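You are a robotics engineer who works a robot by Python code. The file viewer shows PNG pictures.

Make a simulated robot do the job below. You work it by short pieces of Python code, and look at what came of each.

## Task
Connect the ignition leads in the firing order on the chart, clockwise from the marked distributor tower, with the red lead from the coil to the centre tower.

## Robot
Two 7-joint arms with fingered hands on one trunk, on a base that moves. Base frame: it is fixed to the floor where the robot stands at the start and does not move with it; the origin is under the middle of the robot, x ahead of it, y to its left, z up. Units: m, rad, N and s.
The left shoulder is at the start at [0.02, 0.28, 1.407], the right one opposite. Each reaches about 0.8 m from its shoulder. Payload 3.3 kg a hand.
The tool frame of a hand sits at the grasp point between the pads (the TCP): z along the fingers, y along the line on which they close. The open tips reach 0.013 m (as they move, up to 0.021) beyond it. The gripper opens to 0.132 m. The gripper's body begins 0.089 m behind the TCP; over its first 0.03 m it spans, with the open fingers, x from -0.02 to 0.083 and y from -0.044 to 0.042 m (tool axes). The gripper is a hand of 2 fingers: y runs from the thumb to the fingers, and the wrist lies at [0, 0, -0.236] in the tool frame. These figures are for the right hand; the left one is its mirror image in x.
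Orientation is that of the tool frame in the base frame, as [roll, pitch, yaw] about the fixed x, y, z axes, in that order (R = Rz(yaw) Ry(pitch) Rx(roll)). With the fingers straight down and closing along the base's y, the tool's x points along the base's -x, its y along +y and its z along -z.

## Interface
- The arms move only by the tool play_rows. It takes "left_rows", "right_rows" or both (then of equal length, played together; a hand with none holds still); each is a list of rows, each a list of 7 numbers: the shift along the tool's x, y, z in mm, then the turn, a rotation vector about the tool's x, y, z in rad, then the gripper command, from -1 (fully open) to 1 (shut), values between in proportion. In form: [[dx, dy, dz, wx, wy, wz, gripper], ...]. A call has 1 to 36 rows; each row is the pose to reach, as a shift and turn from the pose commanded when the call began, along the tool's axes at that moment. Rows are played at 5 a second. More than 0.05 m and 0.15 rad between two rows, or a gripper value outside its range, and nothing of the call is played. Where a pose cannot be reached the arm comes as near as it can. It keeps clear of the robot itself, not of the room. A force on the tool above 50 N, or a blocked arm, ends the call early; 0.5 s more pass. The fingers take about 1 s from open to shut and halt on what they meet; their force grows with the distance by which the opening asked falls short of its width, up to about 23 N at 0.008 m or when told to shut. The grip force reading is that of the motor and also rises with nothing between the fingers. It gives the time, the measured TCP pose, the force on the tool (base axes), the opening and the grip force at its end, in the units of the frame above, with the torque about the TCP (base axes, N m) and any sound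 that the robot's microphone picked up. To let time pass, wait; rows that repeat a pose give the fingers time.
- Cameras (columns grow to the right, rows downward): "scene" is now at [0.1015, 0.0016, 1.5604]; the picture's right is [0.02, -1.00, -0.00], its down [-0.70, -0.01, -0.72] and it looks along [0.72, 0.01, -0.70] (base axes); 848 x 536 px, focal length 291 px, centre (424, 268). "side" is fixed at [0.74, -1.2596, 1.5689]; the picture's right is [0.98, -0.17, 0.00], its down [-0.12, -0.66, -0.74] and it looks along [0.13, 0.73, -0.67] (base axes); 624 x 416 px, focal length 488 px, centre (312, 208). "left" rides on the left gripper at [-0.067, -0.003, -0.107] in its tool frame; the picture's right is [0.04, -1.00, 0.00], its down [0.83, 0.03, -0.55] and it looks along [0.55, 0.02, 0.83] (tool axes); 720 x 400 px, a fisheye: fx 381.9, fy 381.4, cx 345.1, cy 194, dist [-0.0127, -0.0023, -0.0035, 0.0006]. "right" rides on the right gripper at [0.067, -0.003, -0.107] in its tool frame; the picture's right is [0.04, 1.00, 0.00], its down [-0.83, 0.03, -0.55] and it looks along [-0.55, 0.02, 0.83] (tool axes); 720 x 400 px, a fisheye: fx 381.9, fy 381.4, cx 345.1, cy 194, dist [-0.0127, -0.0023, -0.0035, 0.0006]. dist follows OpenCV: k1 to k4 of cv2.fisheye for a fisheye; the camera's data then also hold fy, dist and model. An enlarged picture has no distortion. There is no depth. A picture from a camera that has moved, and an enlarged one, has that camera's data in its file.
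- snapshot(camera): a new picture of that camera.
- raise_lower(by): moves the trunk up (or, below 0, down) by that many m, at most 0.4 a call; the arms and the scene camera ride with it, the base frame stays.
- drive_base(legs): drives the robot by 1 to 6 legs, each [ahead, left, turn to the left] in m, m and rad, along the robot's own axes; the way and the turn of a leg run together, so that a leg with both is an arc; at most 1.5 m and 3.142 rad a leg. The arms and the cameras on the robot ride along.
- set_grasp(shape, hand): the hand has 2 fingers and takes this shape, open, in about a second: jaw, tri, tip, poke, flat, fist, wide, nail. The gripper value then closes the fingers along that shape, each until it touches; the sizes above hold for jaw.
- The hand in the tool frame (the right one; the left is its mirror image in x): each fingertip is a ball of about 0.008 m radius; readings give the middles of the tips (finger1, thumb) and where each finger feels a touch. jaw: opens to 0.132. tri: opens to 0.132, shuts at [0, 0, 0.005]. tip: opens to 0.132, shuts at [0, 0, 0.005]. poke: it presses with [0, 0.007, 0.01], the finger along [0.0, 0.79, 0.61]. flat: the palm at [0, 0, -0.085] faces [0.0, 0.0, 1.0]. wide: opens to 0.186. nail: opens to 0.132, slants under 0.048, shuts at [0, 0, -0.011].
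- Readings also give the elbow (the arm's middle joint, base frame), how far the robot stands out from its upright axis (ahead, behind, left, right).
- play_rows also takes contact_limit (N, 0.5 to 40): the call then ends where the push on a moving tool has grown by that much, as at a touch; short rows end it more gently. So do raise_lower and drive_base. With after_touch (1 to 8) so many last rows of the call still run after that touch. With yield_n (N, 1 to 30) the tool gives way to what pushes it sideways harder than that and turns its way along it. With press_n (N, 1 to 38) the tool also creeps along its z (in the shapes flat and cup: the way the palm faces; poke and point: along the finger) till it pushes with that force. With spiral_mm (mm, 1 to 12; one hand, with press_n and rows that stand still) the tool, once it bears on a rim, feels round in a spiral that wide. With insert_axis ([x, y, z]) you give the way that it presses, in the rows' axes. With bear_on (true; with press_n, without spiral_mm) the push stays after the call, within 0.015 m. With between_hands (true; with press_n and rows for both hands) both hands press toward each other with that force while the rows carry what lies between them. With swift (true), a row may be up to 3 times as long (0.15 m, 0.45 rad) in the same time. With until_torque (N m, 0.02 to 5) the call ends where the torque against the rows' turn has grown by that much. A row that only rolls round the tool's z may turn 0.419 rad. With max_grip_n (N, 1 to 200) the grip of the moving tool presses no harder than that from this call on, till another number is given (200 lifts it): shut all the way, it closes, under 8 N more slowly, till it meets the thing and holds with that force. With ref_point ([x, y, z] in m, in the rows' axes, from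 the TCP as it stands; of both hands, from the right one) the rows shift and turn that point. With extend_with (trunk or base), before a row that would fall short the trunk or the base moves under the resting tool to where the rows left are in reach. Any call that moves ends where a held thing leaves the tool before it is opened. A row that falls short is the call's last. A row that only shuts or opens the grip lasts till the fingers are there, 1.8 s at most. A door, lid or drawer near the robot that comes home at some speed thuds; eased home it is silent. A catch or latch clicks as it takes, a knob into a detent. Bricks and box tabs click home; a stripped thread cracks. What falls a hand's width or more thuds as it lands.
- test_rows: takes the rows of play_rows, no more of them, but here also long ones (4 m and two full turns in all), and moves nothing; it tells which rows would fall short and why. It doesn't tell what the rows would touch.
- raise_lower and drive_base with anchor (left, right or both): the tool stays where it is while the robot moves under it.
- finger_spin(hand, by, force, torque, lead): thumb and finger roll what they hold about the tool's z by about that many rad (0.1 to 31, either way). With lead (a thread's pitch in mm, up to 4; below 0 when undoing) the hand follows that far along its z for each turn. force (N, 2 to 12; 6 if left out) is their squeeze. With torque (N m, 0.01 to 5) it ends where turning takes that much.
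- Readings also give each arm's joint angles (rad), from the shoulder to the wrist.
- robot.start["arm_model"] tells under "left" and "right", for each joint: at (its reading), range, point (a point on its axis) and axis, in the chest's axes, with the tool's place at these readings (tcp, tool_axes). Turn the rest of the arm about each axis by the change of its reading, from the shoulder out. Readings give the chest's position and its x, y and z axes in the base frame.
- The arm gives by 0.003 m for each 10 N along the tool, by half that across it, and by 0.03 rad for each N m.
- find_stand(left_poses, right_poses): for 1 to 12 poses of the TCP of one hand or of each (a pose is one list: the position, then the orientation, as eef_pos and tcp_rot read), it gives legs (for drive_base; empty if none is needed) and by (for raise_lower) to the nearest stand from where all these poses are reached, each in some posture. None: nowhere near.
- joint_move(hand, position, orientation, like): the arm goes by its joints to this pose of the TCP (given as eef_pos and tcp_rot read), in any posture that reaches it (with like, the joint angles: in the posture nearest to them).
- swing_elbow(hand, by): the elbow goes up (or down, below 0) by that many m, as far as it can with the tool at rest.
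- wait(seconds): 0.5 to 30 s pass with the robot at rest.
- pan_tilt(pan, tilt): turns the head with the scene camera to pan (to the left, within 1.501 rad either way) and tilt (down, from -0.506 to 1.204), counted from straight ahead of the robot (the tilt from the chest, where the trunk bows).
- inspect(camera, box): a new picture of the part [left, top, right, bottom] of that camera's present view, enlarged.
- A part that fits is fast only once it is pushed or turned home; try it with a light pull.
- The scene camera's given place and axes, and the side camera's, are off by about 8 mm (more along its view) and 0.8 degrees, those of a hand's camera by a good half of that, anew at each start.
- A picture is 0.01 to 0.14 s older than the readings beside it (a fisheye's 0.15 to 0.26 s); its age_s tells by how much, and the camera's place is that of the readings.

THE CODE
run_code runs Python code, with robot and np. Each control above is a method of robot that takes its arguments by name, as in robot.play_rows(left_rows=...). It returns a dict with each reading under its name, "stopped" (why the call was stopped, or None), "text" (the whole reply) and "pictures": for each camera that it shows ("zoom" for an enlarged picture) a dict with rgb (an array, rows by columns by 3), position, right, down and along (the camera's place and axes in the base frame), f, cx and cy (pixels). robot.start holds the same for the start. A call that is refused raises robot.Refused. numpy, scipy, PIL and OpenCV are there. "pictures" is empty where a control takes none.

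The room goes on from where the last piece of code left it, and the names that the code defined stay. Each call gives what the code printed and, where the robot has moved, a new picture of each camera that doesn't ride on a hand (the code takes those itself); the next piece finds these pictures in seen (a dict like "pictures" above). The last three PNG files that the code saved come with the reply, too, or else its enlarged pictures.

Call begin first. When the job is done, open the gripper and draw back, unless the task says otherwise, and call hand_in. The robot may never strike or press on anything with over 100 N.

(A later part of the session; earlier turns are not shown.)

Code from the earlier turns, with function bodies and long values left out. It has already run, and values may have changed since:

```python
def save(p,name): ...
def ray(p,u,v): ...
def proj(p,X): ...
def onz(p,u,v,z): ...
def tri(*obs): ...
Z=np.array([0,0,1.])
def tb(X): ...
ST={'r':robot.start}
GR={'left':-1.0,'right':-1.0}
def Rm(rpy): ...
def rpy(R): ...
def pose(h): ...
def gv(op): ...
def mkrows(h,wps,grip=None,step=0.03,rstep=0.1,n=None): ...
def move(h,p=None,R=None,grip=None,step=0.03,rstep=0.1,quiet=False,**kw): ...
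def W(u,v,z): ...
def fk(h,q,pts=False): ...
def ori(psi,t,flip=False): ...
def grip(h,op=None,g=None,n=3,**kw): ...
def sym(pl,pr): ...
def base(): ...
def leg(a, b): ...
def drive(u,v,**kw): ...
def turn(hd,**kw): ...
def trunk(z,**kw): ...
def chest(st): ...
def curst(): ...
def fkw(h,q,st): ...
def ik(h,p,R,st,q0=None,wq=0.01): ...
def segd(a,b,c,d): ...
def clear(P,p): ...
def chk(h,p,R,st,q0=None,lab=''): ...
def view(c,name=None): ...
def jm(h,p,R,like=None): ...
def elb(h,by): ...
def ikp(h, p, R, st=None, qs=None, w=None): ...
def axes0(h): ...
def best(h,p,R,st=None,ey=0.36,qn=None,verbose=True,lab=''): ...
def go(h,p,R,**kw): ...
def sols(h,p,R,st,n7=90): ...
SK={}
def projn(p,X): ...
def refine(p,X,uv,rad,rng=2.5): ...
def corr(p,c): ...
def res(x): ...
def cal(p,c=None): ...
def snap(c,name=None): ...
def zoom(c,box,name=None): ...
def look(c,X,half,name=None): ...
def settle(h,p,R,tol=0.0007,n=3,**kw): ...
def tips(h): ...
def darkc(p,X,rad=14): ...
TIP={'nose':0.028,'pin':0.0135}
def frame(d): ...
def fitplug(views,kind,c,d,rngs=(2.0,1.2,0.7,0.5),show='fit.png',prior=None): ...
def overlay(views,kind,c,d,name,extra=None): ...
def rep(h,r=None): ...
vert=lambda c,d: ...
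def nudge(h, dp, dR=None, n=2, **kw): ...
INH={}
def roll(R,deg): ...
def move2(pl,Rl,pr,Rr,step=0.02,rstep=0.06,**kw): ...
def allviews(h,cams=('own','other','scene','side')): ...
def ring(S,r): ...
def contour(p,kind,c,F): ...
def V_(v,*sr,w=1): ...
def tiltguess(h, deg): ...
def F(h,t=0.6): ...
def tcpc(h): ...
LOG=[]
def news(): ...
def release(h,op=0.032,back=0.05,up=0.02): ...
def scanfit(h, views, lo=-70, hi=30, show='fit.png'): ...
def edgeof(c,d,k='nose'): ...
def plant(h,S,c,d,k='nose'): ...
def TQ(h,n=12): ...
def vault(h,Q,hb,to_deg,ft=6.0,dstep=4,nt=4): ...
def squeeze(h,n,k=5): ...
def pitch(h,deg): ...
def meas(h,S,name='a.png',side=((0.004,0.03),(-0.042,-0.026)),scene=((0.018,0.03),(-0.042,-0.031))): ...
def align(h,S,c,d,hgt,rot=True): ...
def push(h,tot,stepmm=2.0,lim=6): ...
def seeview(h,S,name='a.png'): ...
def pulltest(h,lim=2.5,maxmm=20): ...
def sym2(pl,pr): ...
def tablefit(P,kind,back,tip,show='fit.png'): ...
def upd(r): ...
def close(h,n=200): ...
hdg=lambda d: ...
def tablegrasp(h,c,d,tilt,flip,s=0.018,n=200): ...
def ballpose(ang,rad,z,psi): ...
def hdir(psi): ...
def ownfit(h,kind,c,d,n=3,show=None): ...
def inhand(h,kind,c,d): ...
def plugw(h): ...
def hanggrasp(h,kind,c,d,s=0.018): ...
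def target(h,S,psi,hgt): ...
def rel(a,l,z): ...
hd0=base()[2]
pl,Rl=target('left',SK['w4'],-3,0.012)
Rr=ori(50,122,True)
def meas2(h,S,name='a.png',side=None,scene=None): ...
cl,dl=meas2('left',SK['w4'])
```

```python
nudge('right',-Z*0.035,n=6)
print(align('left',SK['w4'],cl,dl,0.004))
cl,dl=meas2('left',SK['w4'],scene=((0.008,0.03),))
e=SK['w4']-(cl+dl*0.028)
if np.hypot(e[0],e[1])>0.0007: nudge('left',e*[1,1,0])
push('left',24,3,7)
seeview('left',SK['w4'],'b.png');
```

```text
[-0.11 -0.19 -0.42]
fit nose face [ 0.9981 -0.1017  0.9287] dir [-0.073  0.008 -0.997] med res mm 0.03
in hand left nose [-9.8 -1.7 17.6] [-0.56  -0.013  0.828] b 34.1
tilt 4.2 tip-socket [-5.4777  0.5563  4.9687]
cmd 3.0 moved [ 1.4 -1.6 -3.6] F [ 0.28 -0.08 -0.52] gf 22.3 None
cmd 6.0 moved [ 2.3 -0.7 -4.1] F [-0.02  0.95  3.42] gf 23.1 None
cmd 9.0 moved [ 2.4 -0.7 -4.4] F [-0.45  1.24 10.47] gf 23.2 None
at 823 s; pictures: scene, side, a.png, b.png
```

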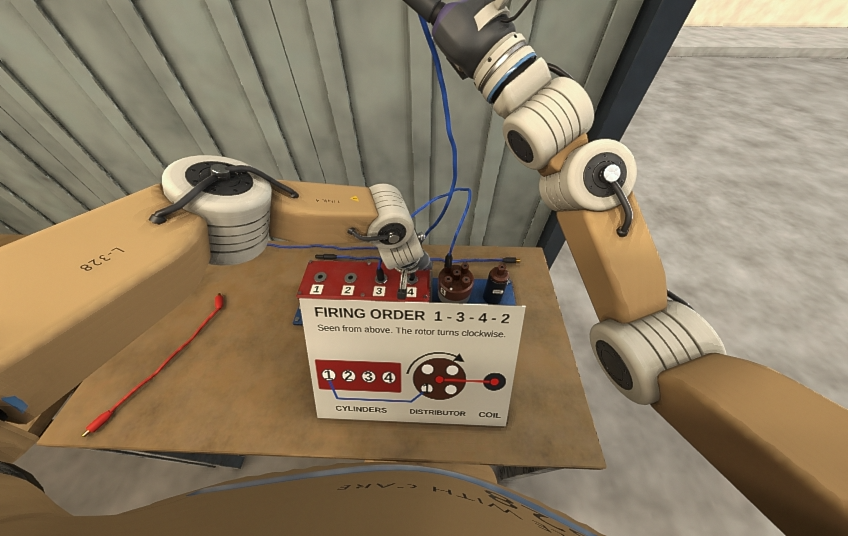

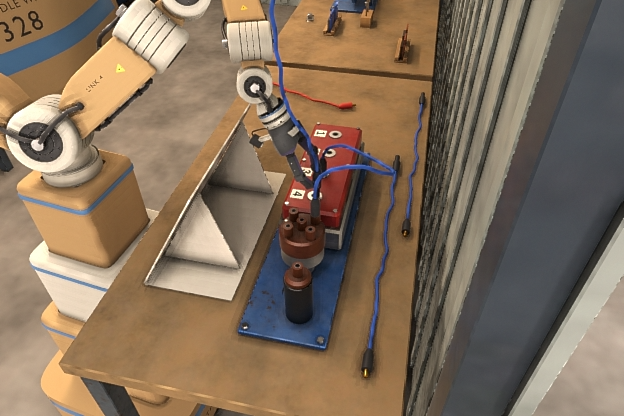

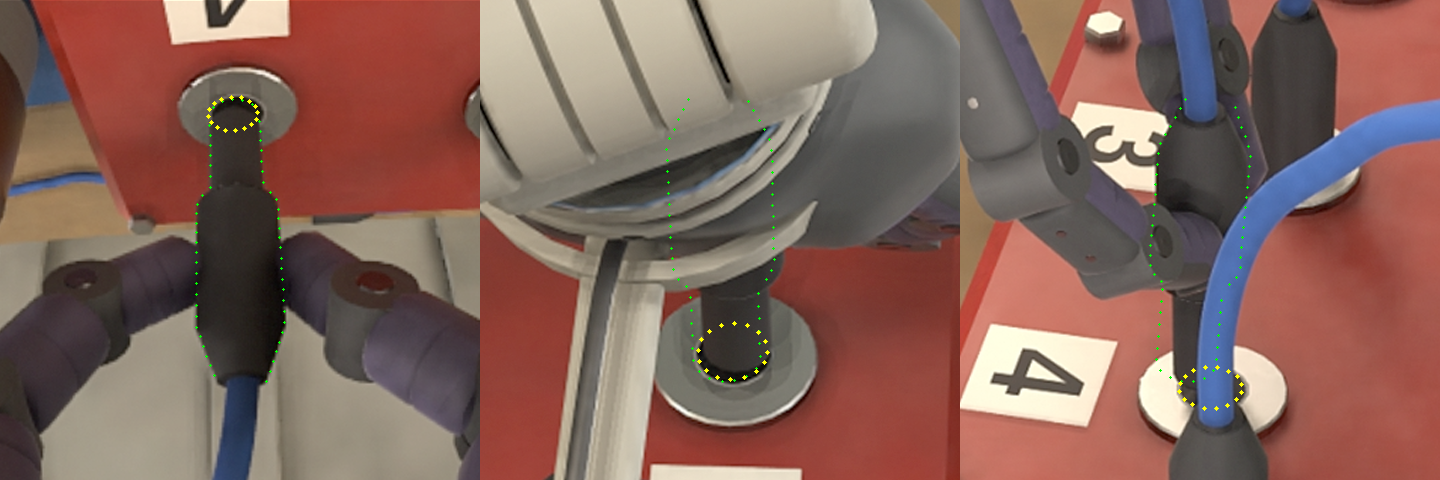

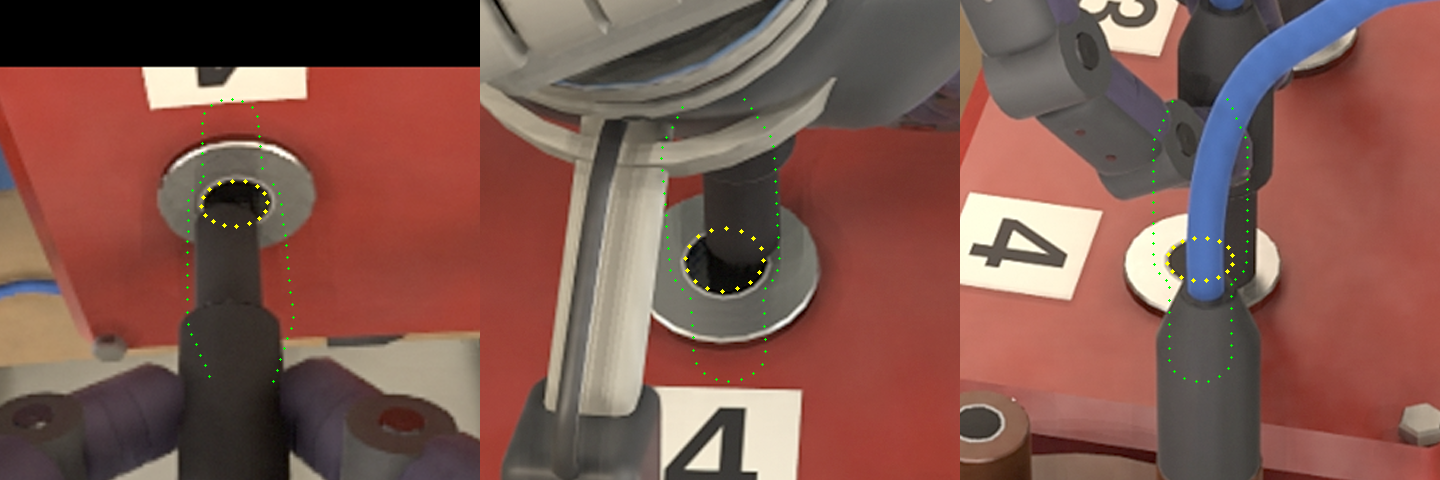

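```python
print('F0',F('left'),tb(tcpc('left')))
nudge('left',Z*0.012,n=4);print(F('left'),tb(tcpc('left')))
nudge('left',W(-0.005,0.0015,0),n=3);print(F('left',1.0),tb(tcpc('left')));news()
INH['left']=('nose',np.array([-9.1,-1.2,17.9])/1000,np.array([-0.504,-0.009,0.864]))
c,d=meas2('left',SK['w4'])
```

```text
F0 [-0.63  0.43 10.65] [ 1.0063 -0.1058  0.9425]
[ 0.    0.07 -0.22] [ 1.005  -0.105   0.9506]
[ 0.16 -0.29 -0.42] [ 0.9995 -0.1029  0.9516]
fit nose face [ 1.0009 -0.1014  0.9315] dir [ 0.008  0.003 -1.   ] med res mm 0.04
in hand left nose [-8.8 -1.8 18. ] [-0.492 -0.012  0.871] b 29.4
tilt 0.5 tip-socket [-0.4184  0.7814  7.7377]
at 827 s; pictures: scene, side, a.png
```

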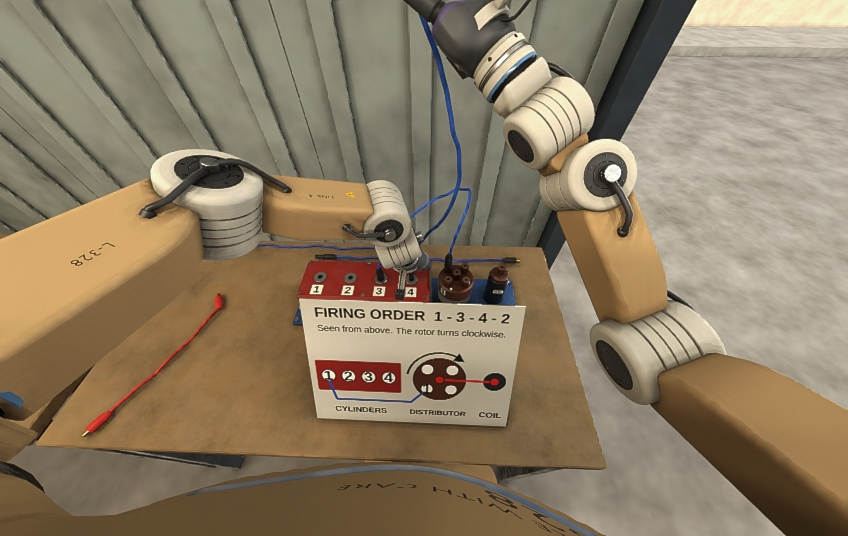

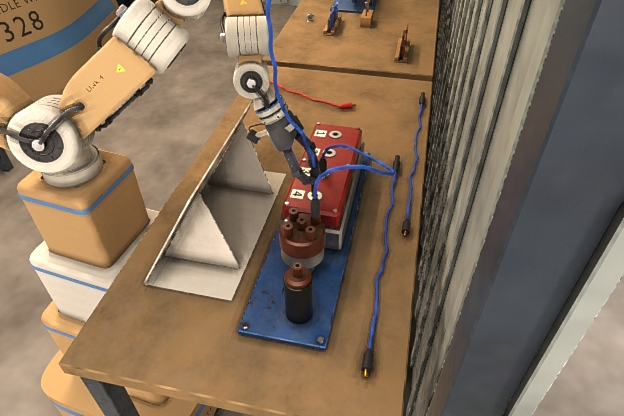

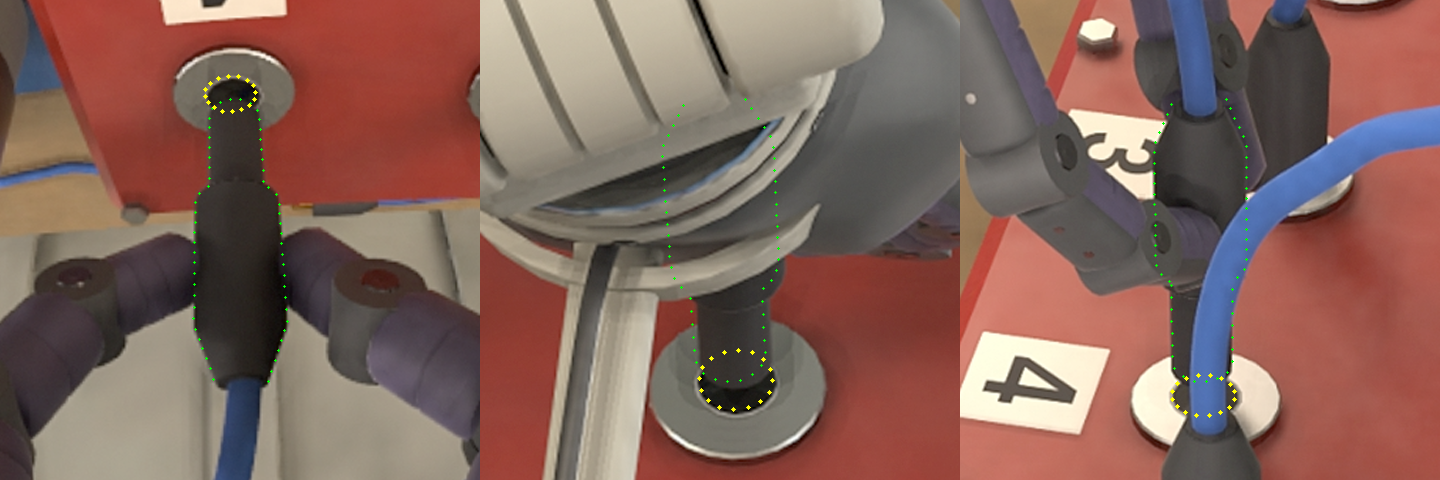

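```python
print(align('left',SK['w4'],c,d,0.004));news()
c,d=meas2('left',SK['w4'])
push('left',14,2.0,6)
```

```text
[ 0.11  0.12 -0.5 ]
fit nose face [ 1.0012 -0.1018  0.9269] dir [-0.112  0.009 -0.994] med res mm 0.06
in hand left nose [-10.3  -1.1  17.3] [-0.585 -0.011  0.811] b 35.8
tilt 6.5 tip-socket [-3.5136  0.4725  3.2948]
cmd 2.0 moved [-2.6 -1.1 -3. ] F [-0.07 -0.13 -0.37] gf 23.5 None
cmd 4.0 moved [-1.4 -1.1 -5.2] F [-0.12  0.54 -1.05] gf 22.9 None
cmd 6.0 moved [-1.  -1.7 -7.1] F [0.12 0.23 0.01] gf 23.0 None
cmd 8.0 moved [-0.6 -1.9 -7.3] F [0.22 0.58 0.53] gf 23.4 None
cmd 10.0 moved [-0.4 -0.6 -9.7] F [ 0.17  0.42 -0.07] gf 23.0 None
cmd 12.0 moved [ -0.2  -0.9 -11.7] F [0.31 1.55 0.08] gf 22.7 None
cmd 14.0 moved [ -2.   -1.3 -12.9] F [0.18 1.03 2.  ] gf 22.6 None
at 838 s; pictures: scene, side, a.png
```

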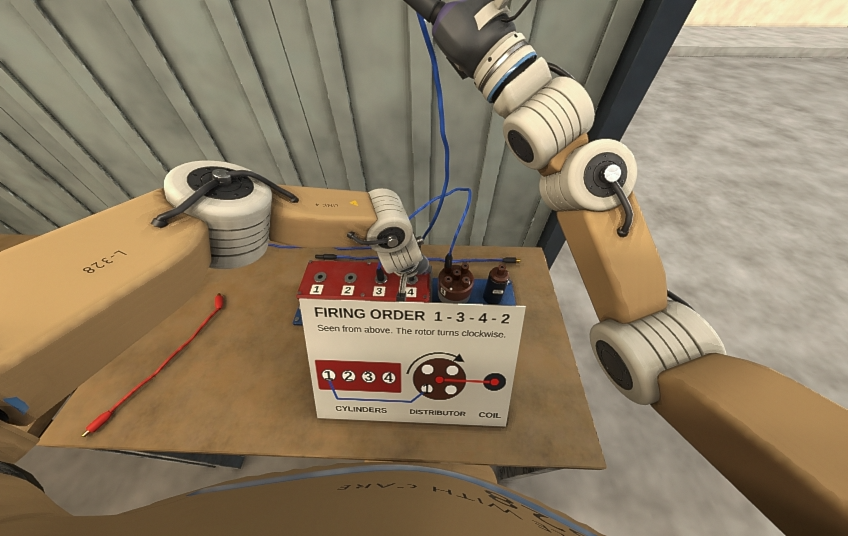

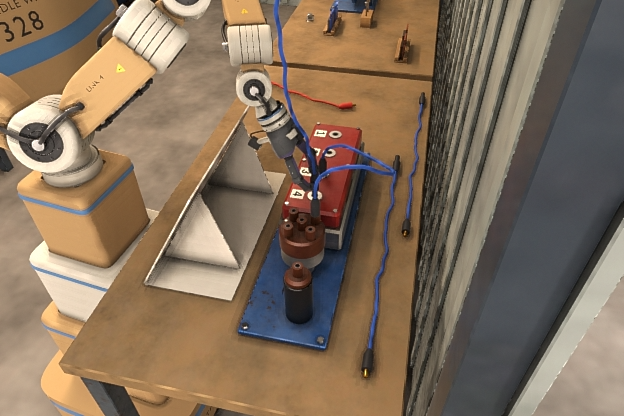

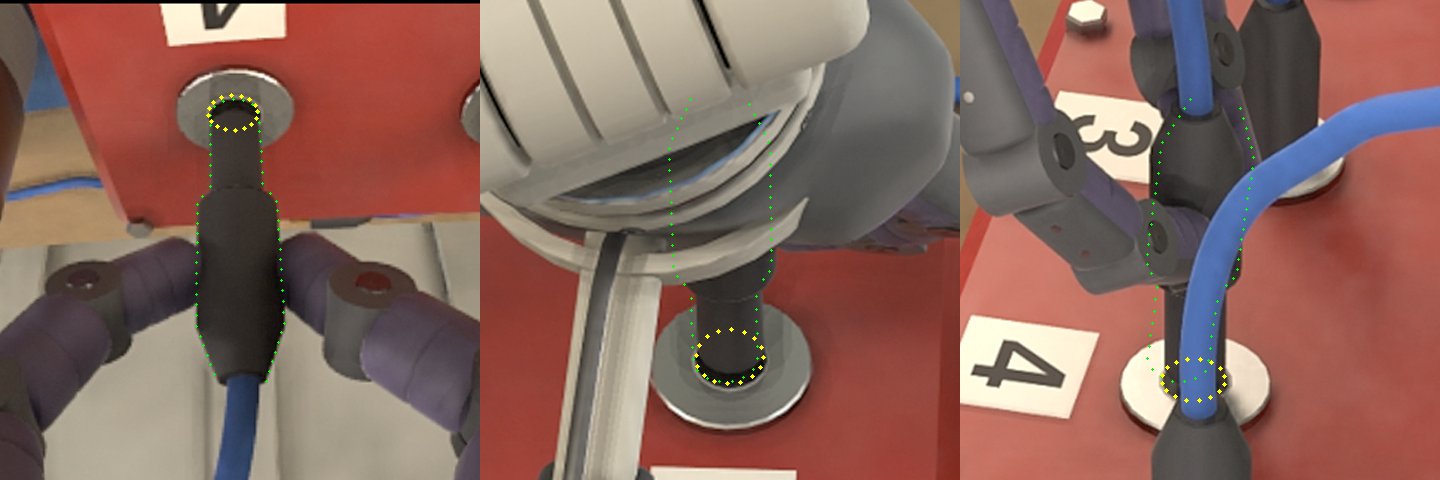

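```python
INH['left']=('nose',np.array([-9.0,-1.4,17.9])/1000,np.array([-0.5,-0.01,0.866]))
def pushsnap(h,tot,stepmm=2.0,lim=19):
    z0=tcpc(h);done=0;sn=False
    while done<tot-1e-6:
        s=min(stepmm,tot-done);r=nudge(h,-Z*s*0.001,n=2,contact_limit=8);done+=s
        f=F(h,0.5);print('cmd %.1f'%done,'moved',tb(tcpc(h)-z0).round(4)*1000,'F',f,'gf',ST['r'][h+'_finger_force'],r['stopped'] and 'STOP')
        sn=any('snap' in str(l) for l in LOG);news()
        if r['stopped'] or f[2]>lim or sn: break
    return sn
print('snap',pushsnap('left',28,2.0,19))
VV=seeview('left',SK['w4'])
```

```text
cmd 2.0 moved [ 0.2 -0.  -1.7] F [0.42 0.82 3.67] gf 22.9 None
cmd 4.0 moved [ 1.3  1.  -4.3] F [0.22 0.66 3.27] gf 22.6 None
cmd 6.0 moved [ 1.2  1.  -5.7] F [0.6  0.57 2.93] gf 23.3 None
cmd 8.0 moved [ 1.   0.4 -6.3] F [-0.03  0.81  4.13] gf 22.9 None
cmd 10.0 moved [ 1.5  1.1 -7.8] F [0.46 1.8  6.37] gf 22.8 None
cmd 12.0 moved [ 1.4 -0.2 -8.7] F [0.11 1.66 8.42] gf 22.8 None
cmd 14.0 moved [ 1.4  1.3 -8.5] F [ 0.24  1.29 10.71] gf 22.9 None
cmd 16.0 moved [  2.2   0.8 -12.5] F [-0.2   1.41 10.36] gf 23.2 None
cmd 18.0 moved [  0.5   1.1 -14.4] F [0.37 2.06 9.85] gf 23.6 None
cmd 20.0 moved [  1.1  -0.7 -16.7] F [ 0.68  3.09 10.07] gf 22.7 None
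cmd 22.0 moved [  1.9   1.2 -17.9] F [0.03 2.53 9.74] gf 23.2 None
   NEWS (851.1, 'heard: snap')
snap True
at 852 s; pictures: scene, side, a.png
```

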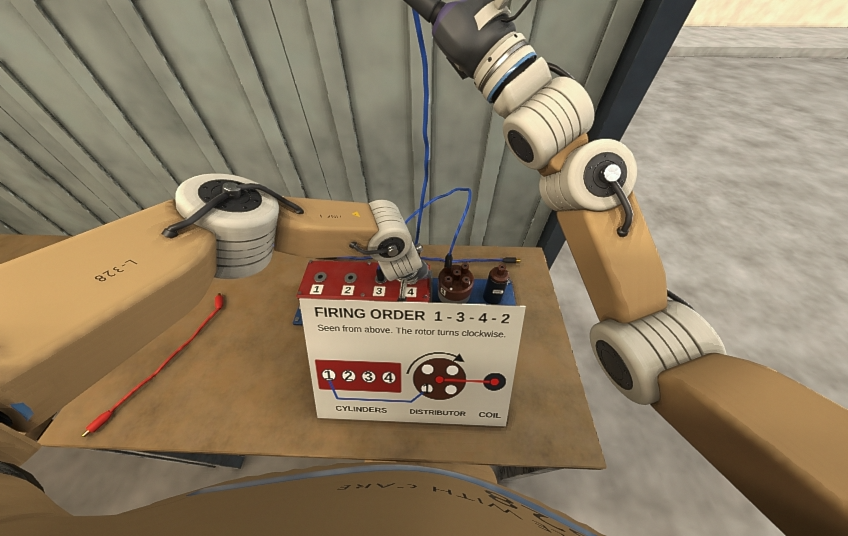

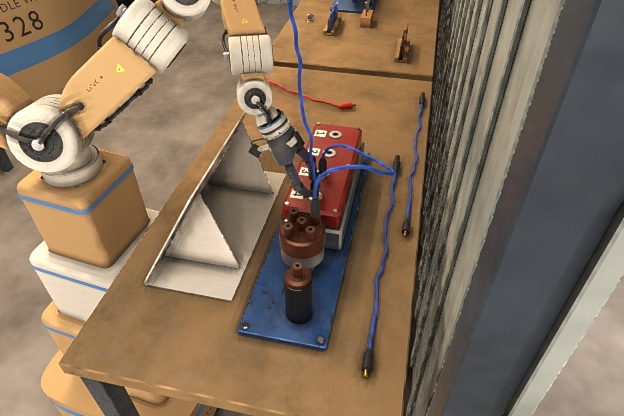

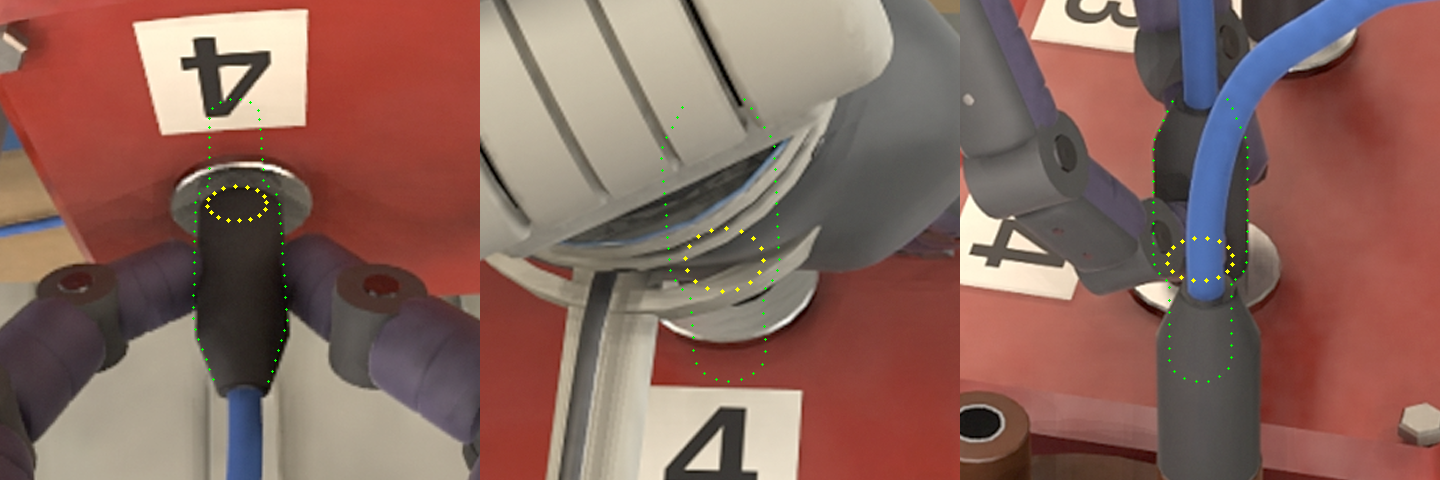

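```python
pushsnap('left',2,2.0,16)
pulltest('left')
release('left')
rep('right')
```

```text
cmd 2.0 moved [-0.9 -0.1 -2.1] F [-0.1   2.3  12.75] gf 23.0 None
  pull [ 0.8 -0.5  0.6] F [1.17 1.27 5.31]
  pull [-0.9 -1.   1.4] F [ 2.04  1.07 -2.2 ]
  pull [-1.1 -1.3  1.8] F [ 2.96  1.97 -5.48]
  back [ 0.08  2.71 -1.1 ]
left t 864.4 tb [ 0.9565 -0.0994  0.985 ] z_t [ 0.49 -0.04 -0.87] F [-0.2 -1.3  0.7] op 0.0311 gf 0.1 elb [0.796 0.104 1.322] q [ 1.48  0.12 -1.85  1.47 -1.16 -0.57  1.37] STOP: None
right t 864.4 tb [ 0.9955 -0.1146  1.4852] z_t [0.54 0.65 0.53] F [-0.1  0.6 -0.7] op 0.0177 gf 23.1 elb [ 0.69  -0.395  1.201] q [ 0.9  -0.17 -0.48  1.49 -0.29 -0.08  2.13] STOP: None
at 864 s; pictures: scene, side
```

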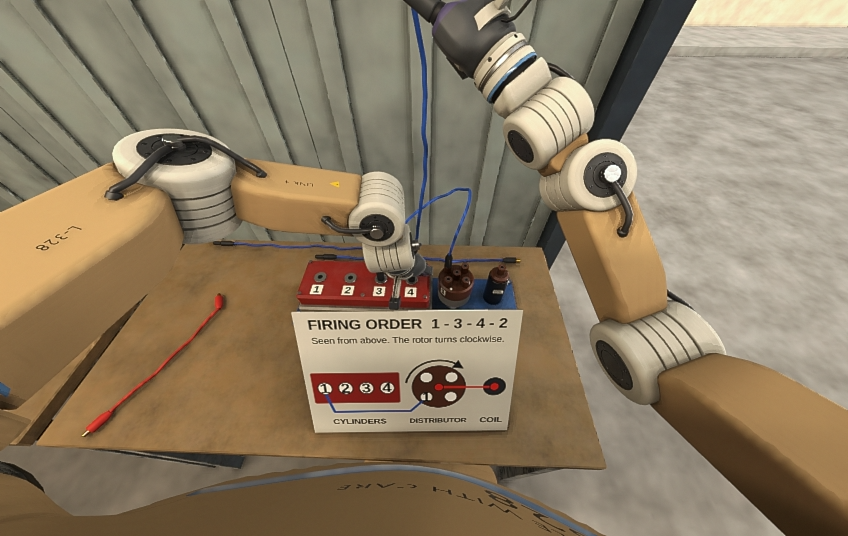

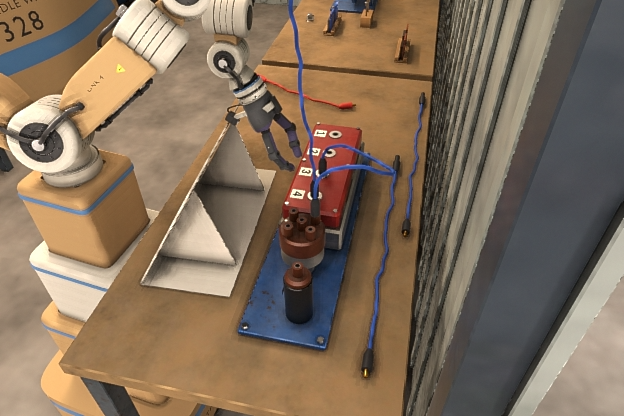

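```python
news()
a=zoom('side',[120,70,330,310],'a.png');b=zoom('side',[200,85,290,145],'b.png');c_=zoom('scene',[280,220,540,450],'c.png')
print(F('left',1.0))
p,R=pose('left');print('cam',tb(snap('left')['position']))
```

```text
[-0.09 -0.2   0.07]
cam [ 0.8469 -0.0953  1.0428]
at 865 s; pictures: scene, side, a.png, b.png, c.png
```

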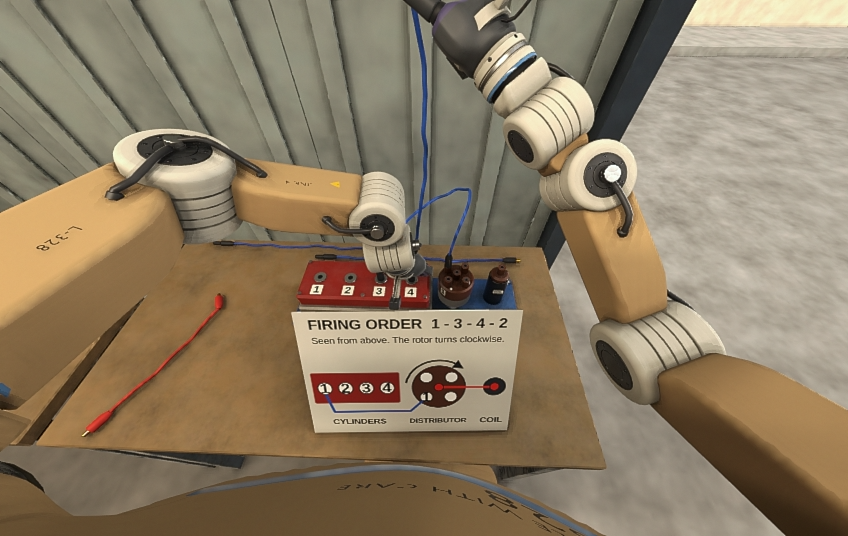

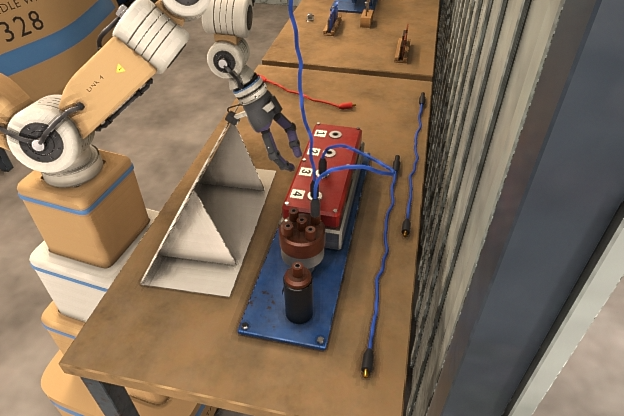

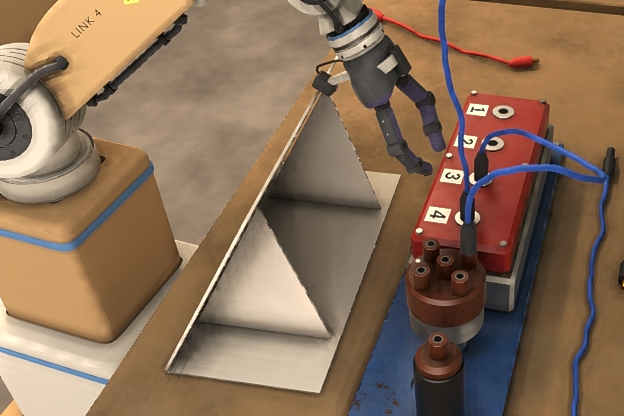

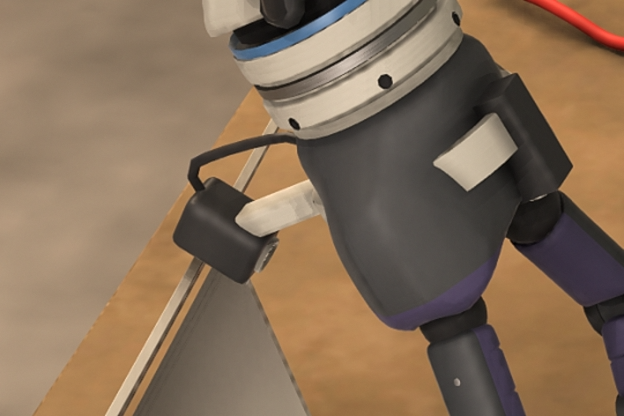

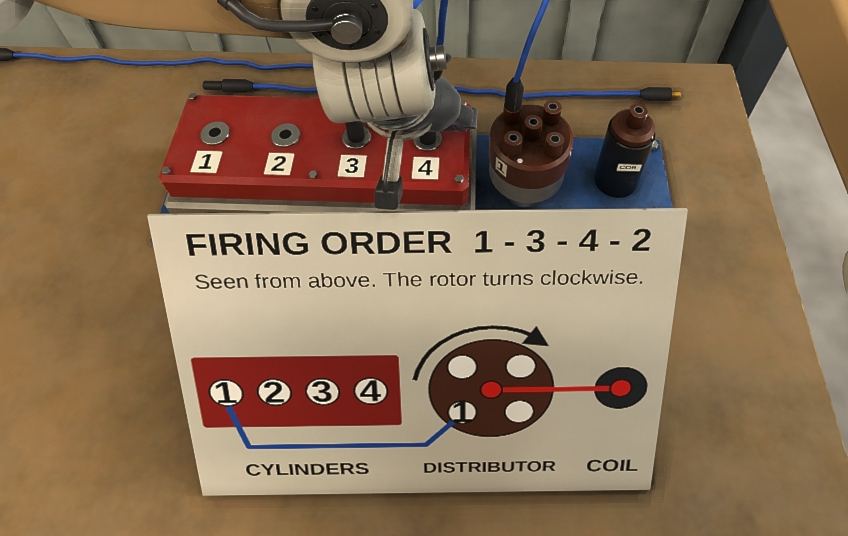

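```python
r=nudge('left',W(0.006,0,0.012),n=3,contact_limit=3);print(r['stopped'])
r=nudge('left',W(0.0,0,0.09),n=6,contact_limit=4);print(r['stopped'])
rep('left');news()
s=snap('scene')
old=[(300,299),(524,308),(317,418),(507,426)];new=[(291,312),(522,309),(315,432),(508,430)]
for o,n_,z in zip(old,new,(1.03,1.03,0.782,0.782)):
    print(tb(onz(s,*o,z)),tb(onz(s,*n_,z)))
```

```text
None
None
left t 870.6 tb [ 0.9618 -0.0999  1.0884] z_t [ 0.49 -0.04 -0.87] F [-0.6  0.1  0.3] op 0.0311 gf 0.0 elb [0.793 0.101 1.418] q [ 1.82  0.11 -1.92  1.61 -1.22 -0.28  1.56] STOP: None
[0.8454 0.0963 1.03  ] [0.8166 0.1042 1.03  ]
[ 0.8437 -0.3295  1.03  ] [ 0.8414 -0.3254  1.03  ]
[0.6879 0.0925 0.782 ] [0.6602 0.0893 0.782 ]
[ 0.6903 -0.332   0.782 ] [ 0.6825 -0.3331  0.782 ]
at 871 s; pictures: scene, side
```

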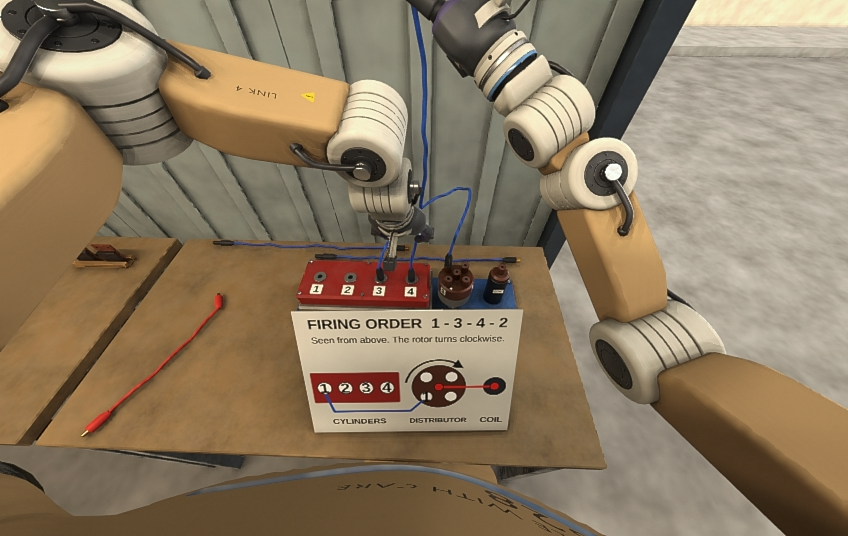

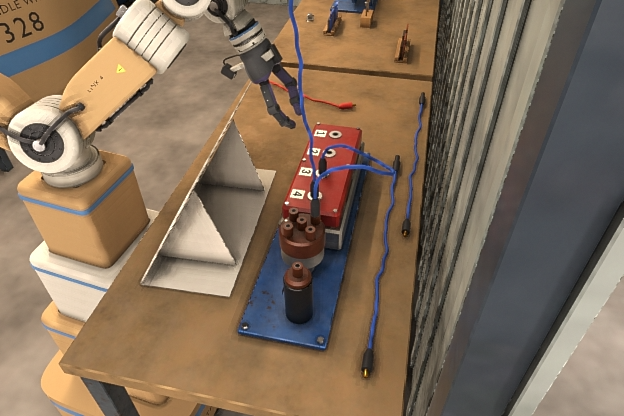

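```python
move('left',W(0.90,0.20,1.17),None,contact_limit=8)
INH['right']=('pin',np.array([9.8,-1,19])/1000,np.array([0.545,0,0.84])/np.linalg.norm([0.545,0,0.84]))
a=snap('right');c,d=plugw('right')
VV=allviews('right',('own','side'));print(VV.keys())
c,d=fitplug([VV['own']],'pin',c,d,rngs=(3,2.5,2,1.2,.7,.5),show='a.png',prior=lambda c_,d_:(d_-d)*6);inhand('right','pin',c,d)
for psi in (30,40,50):
    p,R=target('right',SK['BR'],psi,-0.016)
    for st in ([0.456,-0.156,-6,1.357],[0.456,-0.156,0,1.357],[0.456,-0.156,0,1.30],[0.456,-0.156,8,1.30]):
        best('right',p,R,st=st,lab=str((psi,st)))
print(SK.keys())
```

```text
left t 884.2 tb [0.9004 0.1987 1.171 ] z_t [ 0.49 -0.04 -0.87] F [0.2 0.3 0.1] op 0.0311 gf 0.1 elb [0.639 0.379 1.423] q [ 2.23  1.22 -1.97  2.24 -1.34 -0.13  1.05] STOP: None
dict_keys(['own'])
fit pin face [ 1.0002 -0.1036  1.5058] dir [0.239 0.285 0.928] med res mm 0.06
in hand right pin [11.8 -1.3 20.9] [0.591 0.005 0.806] b 36.2
(30, [0.456, -0.156, -6, 1.357])   best right mg 0.49 q [ 1.16  0.08 -1.46  0.92 -0.69 -0.38 -0.12] elb [ 0.72 -0.46  1.24] wr [ 0.9  -0.31  1.14] chart [0.277, 0.17, 0.129, 0.112] fkerr 0.0013
(30, [0.456, -0.156, 0, 1.357])   best right mg 0.67 q [ 1.13  0.27 -1.43  1.15 -0.7  -0.49 -0.02] elb [ 0.74 -0.49  1.24] wr [ 0.9  -0.31  1.14] chart [0.277, 0.171, 0.129, 0.112] fkerr 0.0013
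(30, [0.456, -0.156, 0, 1.3])   best right mg 0.62 q [ 1.28  0.31 -1.48  1.28 -0.85 -0.47  0.18] elb [ 0.75 -0.5   1.22] wr [ 0.9  -0.31  1.14] chart [0.266, 0.176, 0.129, 0.112] fkerr 0.0012
(30, [0.456, -0.156, 8, 1.3])   best right mg 0.60 q [ 1.55  0.48 -1.96  1.56 -0.66 -0.4   0.58] elb [ 0.8  -0.5   1.28] wr [ 0.9  -0.31  1.14] chart [0.307, 0.182, 0.129, 0.112] fkerr 0.0013
(40, [0.456, -0.156, -6, 1.357])   best right mg 0.49 q [ 1.22  0.08 -1.56  0.84 -0.67 -0.15 -0.22] elb [ 0.72 -0.46  1.25] wr [ 0.91 -0.33  1.14] chart [0.285, 0.178, 0.136, 0.12] fkerr 0.0014
(40, [0.456, -0.156, 0, 1.357])   best right mg 0.69 q [ 1.17  0.29 -1.5   1.09 -0.68 -0.29 -0.15] elb [ 0.74 -0.49  1.25] wr [ 0.91 -0.33  1.14] chart [0.286, 0.179, 0.136, 0.12] fkerr 0.0013
(40, [0.456, -0.156, 0, 1.3])   best right mg 0.67 q [ 1.31  0.34 -1.53  1.24 -0.8  -0.28  0.02] elb [ 0.75 -0.51  1.23] wr [ 0.91 -0.33  1.14] chart [0.278, 0.181, 0.136, 0.12] fkerr 0.0012
(40, [0.456, -0.156, 8, 1.3])   best right mg 0.55 q [ 1.57  0.52 -2.01  1.53 -0.55 -0.25  0.38] elb [ 0.8  -0.51  1.29] wr [ 0.91 -0.33  1.14] chart [0.318, 0.185, 0.136, 0.12] fkerr 0.0013
(50, [0.456, -0.156, -6, 1.357])   best right mg 0.44 q [ 1.3   0.04 -1.81  0.72 -0.59  0.16 -0.22] elb [ 0.73 -0.45  1.27] wr [ 0.93 -0.35  1.14] chart [0.291, 0.185, 0.147, 0.131] fkerr 0.0015
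(50, [0.456, -0.156, 0, 1.357])   best right mg 0.68 q [ 1.23  0.28 -1.58  0.99 -0.67 -0.07 -0.28] elb [ 0.75 -0.49  1.26] wr [ 0.93 -0.35  1.14] chart [0.292, 0.189, 0.147, 0.131] fkerr 0.0013
(50, [0.456, -0.156, 0, 1.3])   best right mg 0.70 q [ 1.35  0.34 -1.59  1.15 -0.77 -0.08 -0.15] elb [ 0.76 -0.51  1.24] wr [ 0.93 -0.35  1.14] chart [0.283, 0.19, 0.146, 0.131] fkerr 0.0013
(50, [0.456, -0.156, 8, 1.3])   best right mg 0.60 q [ 1.54  0.56 -1.96  1.46 -0.54 -0.1   0.15] elb [ 0.79 -0.52  1.28] wr [ 0.93 -0.35  1.14] chart [0.318, 0.191, 0.147, 0.131] fkerr 0.0013
dict_keys(['w1', 'w2', 'w3', 'w4', 'FL', 'BL', 'BR', 'FR', 'C', 'coil'])
at 884 s; pictures: scene, side, a.png
```

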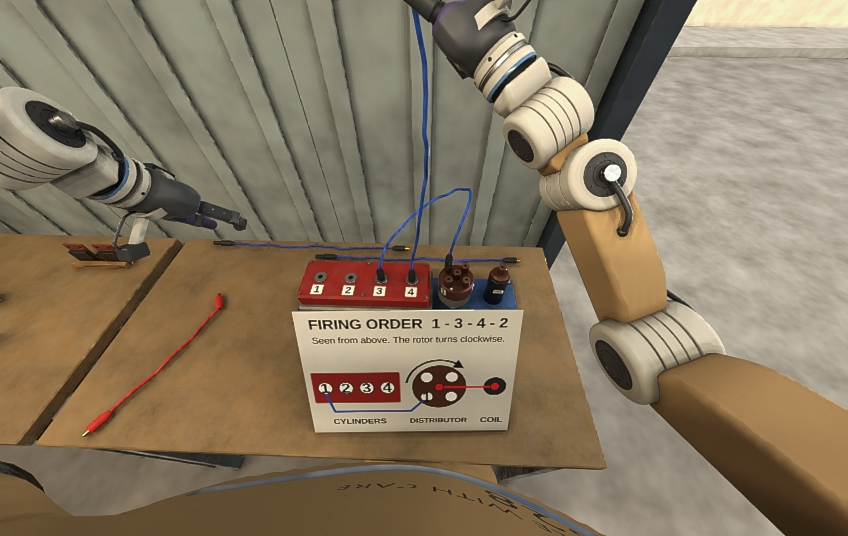

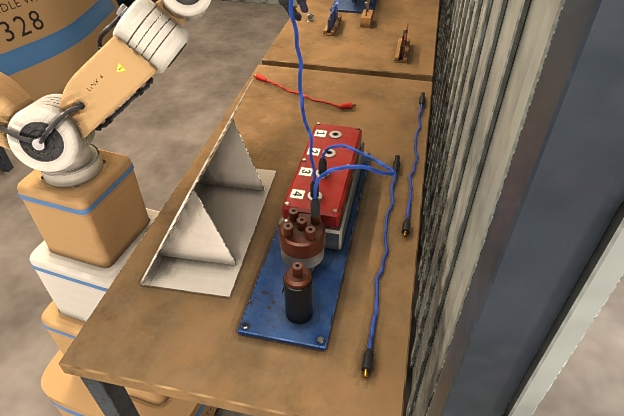

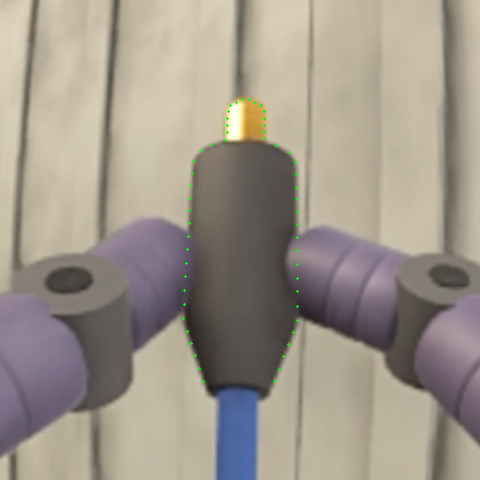

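```python
move('right',W(0.97,-0.22,1.38),ori(40,95,True),step=0.02,rstep=0.06,contact_limit=6);news()
turn(0)
rep('right')
move('right',W(0.97,-0.21,1.34),roll(ori(40,90,True),-80),step=0.02,rstep=0.08,contact_limit=6);news()
```

```text
right t 890.8 tb [ 0.9688 -0.2218  1.3795] z_t [0.76 0.64 0.09] F [-0.8 -0.4 -1.4] op 0.0181 gf 22.8 elb [ 0.665 -0.505  1.174] q [ 0.8   0.2  -0.36  2.   -0.74 -0.62  2.6 ] STOP: None
base [ 0.4549 -0.15    0.0311] stop None
right t 891.8 tb [ 0.9743 -0.1649  1.3791] z_t [0.69 0.72 0.08] F [0.9 0.2 0.3] op 0.0179 gf 23.3 elb [ 0.699 -0.478  1.176] q [ 0.8   0.2  -0.36  1.99 -0.74 -0.62  2.61] STOP: None
right t 896.0 tb [ 0.9698 -0.2097  1.3393] z_t [ 0.77  0.64 -0.  ] F [ 0.4 -0.  -0.5] op 0.0179 gf 22.3 elb [ 0.686 -0.549  1.19 ] q [ 0.8   0.47 -0.54  2.13 -0.59 -0.7   1.37] STOP: None
at 896 s; pictures: scene, side
```

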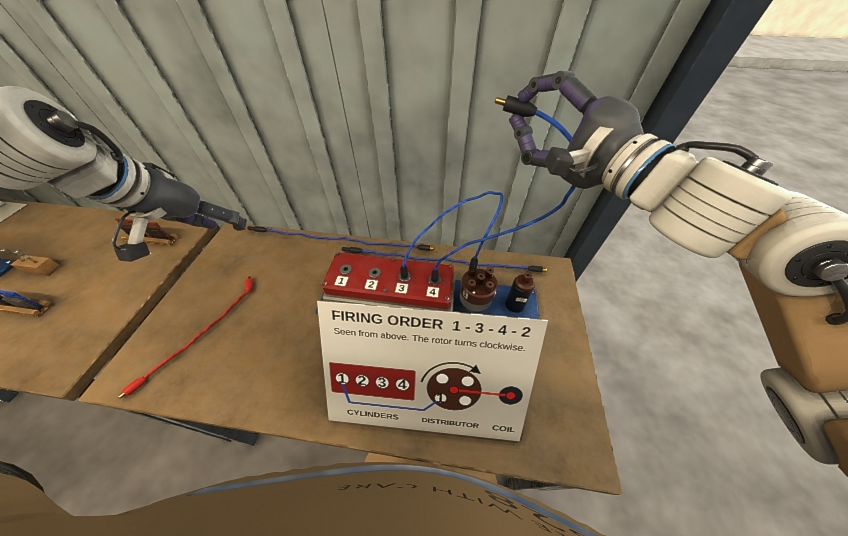

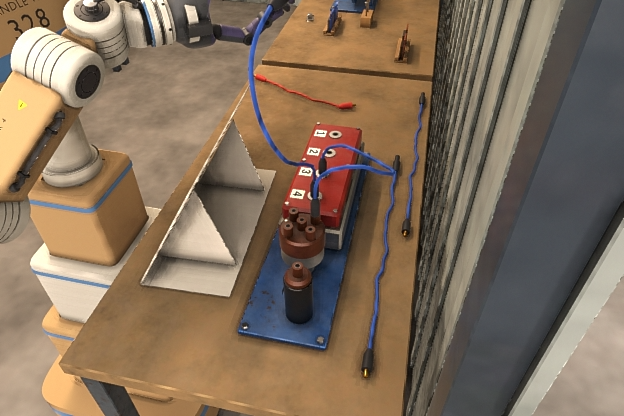

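```python
move('right',W(0.96,-0.22,1.28),roll(ori(40,72,True),-130),step=0.02,rstep=0.08,contact_limit=6);news()
elb('right',0.08)
move('right',W(0.96,-0.24,1.22),ori(40,50,False),step=0.02,rstep=0.08,contact_limit=6);news()
```

```text
right t 899.0 tb [ 0.9585 -0.2215  1.2829] z_t [ 0.73  0.61 -0.31] F [-0.   0.5 -0.3] op 0.0179 gf 23.0 elb [ 0.708 -0.578  1.256] q [ 1.08  0.6  -0.73  2.12 -1.   -0.67  1.02] STOP: None
right t 900.3 tb [ 0.9586 -0.2216  1.2828] z_t [ 0.73  0.62 -0.31] F [ 0.  -0.1 -0.1] op 0.0179 gf 23.0 elb [ 0.703 -0.614  1.341] q [ 1.5   0.77 -1.31  2.14 -0.63 -0.59  1.18] STOP: None
right t 903.3 tb [ 0.9619 -0.2394  1.219 ] z_t [ 0.58  0.49 -0.65] F [-0.1 -0.7  0.4] op 0.0179 gf 23.0 elb [ 0.722 -0.58   1.391] q [ 1.73  0.64 -1.48  1.94 -0.98 -0.32  0.55] STOP: None
at 903 s; pictures: scene, side
```

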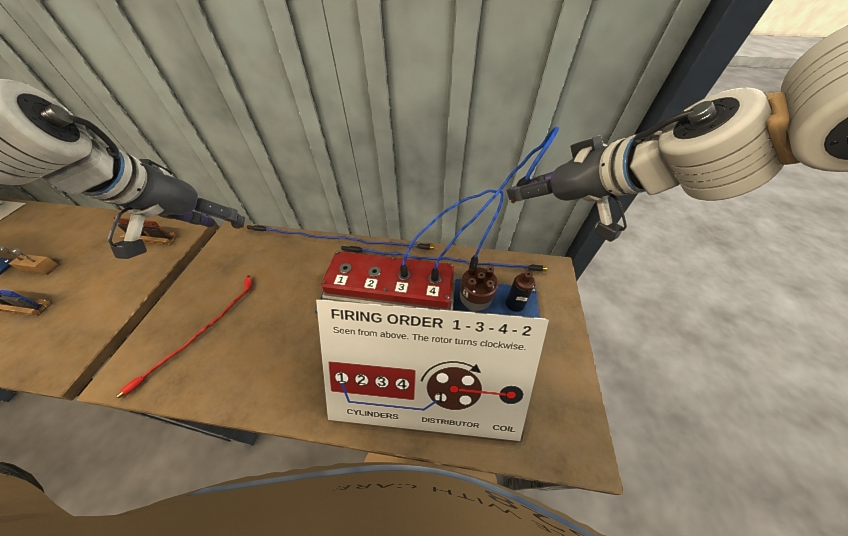

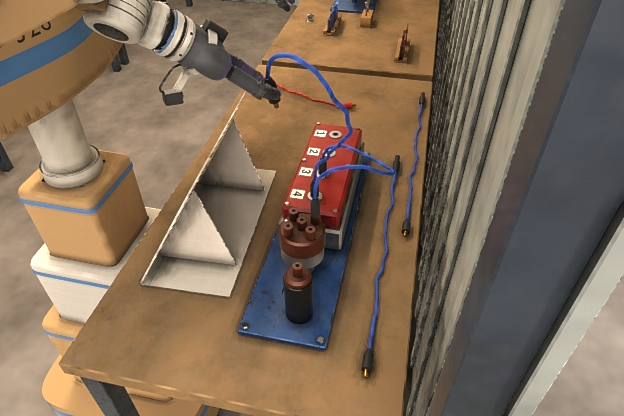

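```python
def release(h,op=0.032,back=0.018,up=0.09):
    g1=gv(op);rows=[[0,0,0,0,0,0,float(g)] for g in np.linspace(gv(0.012),g1,4)]+[[0,0,0,0,0,0,g1]]*3
    GR[h]=g1;upd(robot.play_rows(**{h+'_rows':rows}));R=pose(h)[1];z=R[:,2];hz=np.array([z[0],z[1],0]);hz/=np.linalg.norm(hz)
    nudge(h,-hz*back+Z*0.018,n=3,contact_limit=4);nudge(h,Z*up-hz*0.008,n=6,contact_limit=4);rep(h);news()
S=SK['BR']
p,R=target('right',S,42,0.10);move('right',p,R,step=0.02,rstep=0.06,contact_limit=5);news()
p,R=target('right',S,42,0.03);move('right',p,R,step=0.015,rstep=0.06,contact_limit=4);news()
F('right',1.5)
c,d=meas2('right',S,side=((-0.012,0.014),(-0.042,-0.026)))
```

```text
right t 911.2 tb [ 1.0226 -0.2378  1.0686] z_t [ 0.45  0.4  -0.8 ] F [ 0.1 -0.4 -0.3] op 0.0179 gf 22.4 elb [ 0.756 -0.514  1.334] q [ 1.51  0.39 -1.62  1.35 -0.85 -0.17  0.17] STOP: None
right t 914.5 tb [ 1.0216 -0.2387  0.9978] z_t [ 0.44  0.39 -0.81] F [-0.6  0.1 -0.9] op 0.0179 gf 22.5 elb [ 0.755 -0.501  1.294] q [ 1.39  0.35 -1.71  1.24 -0.69 -0.18  0.07] STOP: None
fit pin face [ 1.0249 -0.2374  0.9749] dir [ 0.009  0.012 -1.   ] med res mm 0.06
in hand right pin [11.9 -1.6 20.6] [0.577 0.011 0.817] b 35.2
tilt 0.9 tip-socket [ 0.5199  1.1019 30.261 ]
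at 916 s; pictures: scene, side, a.png
```

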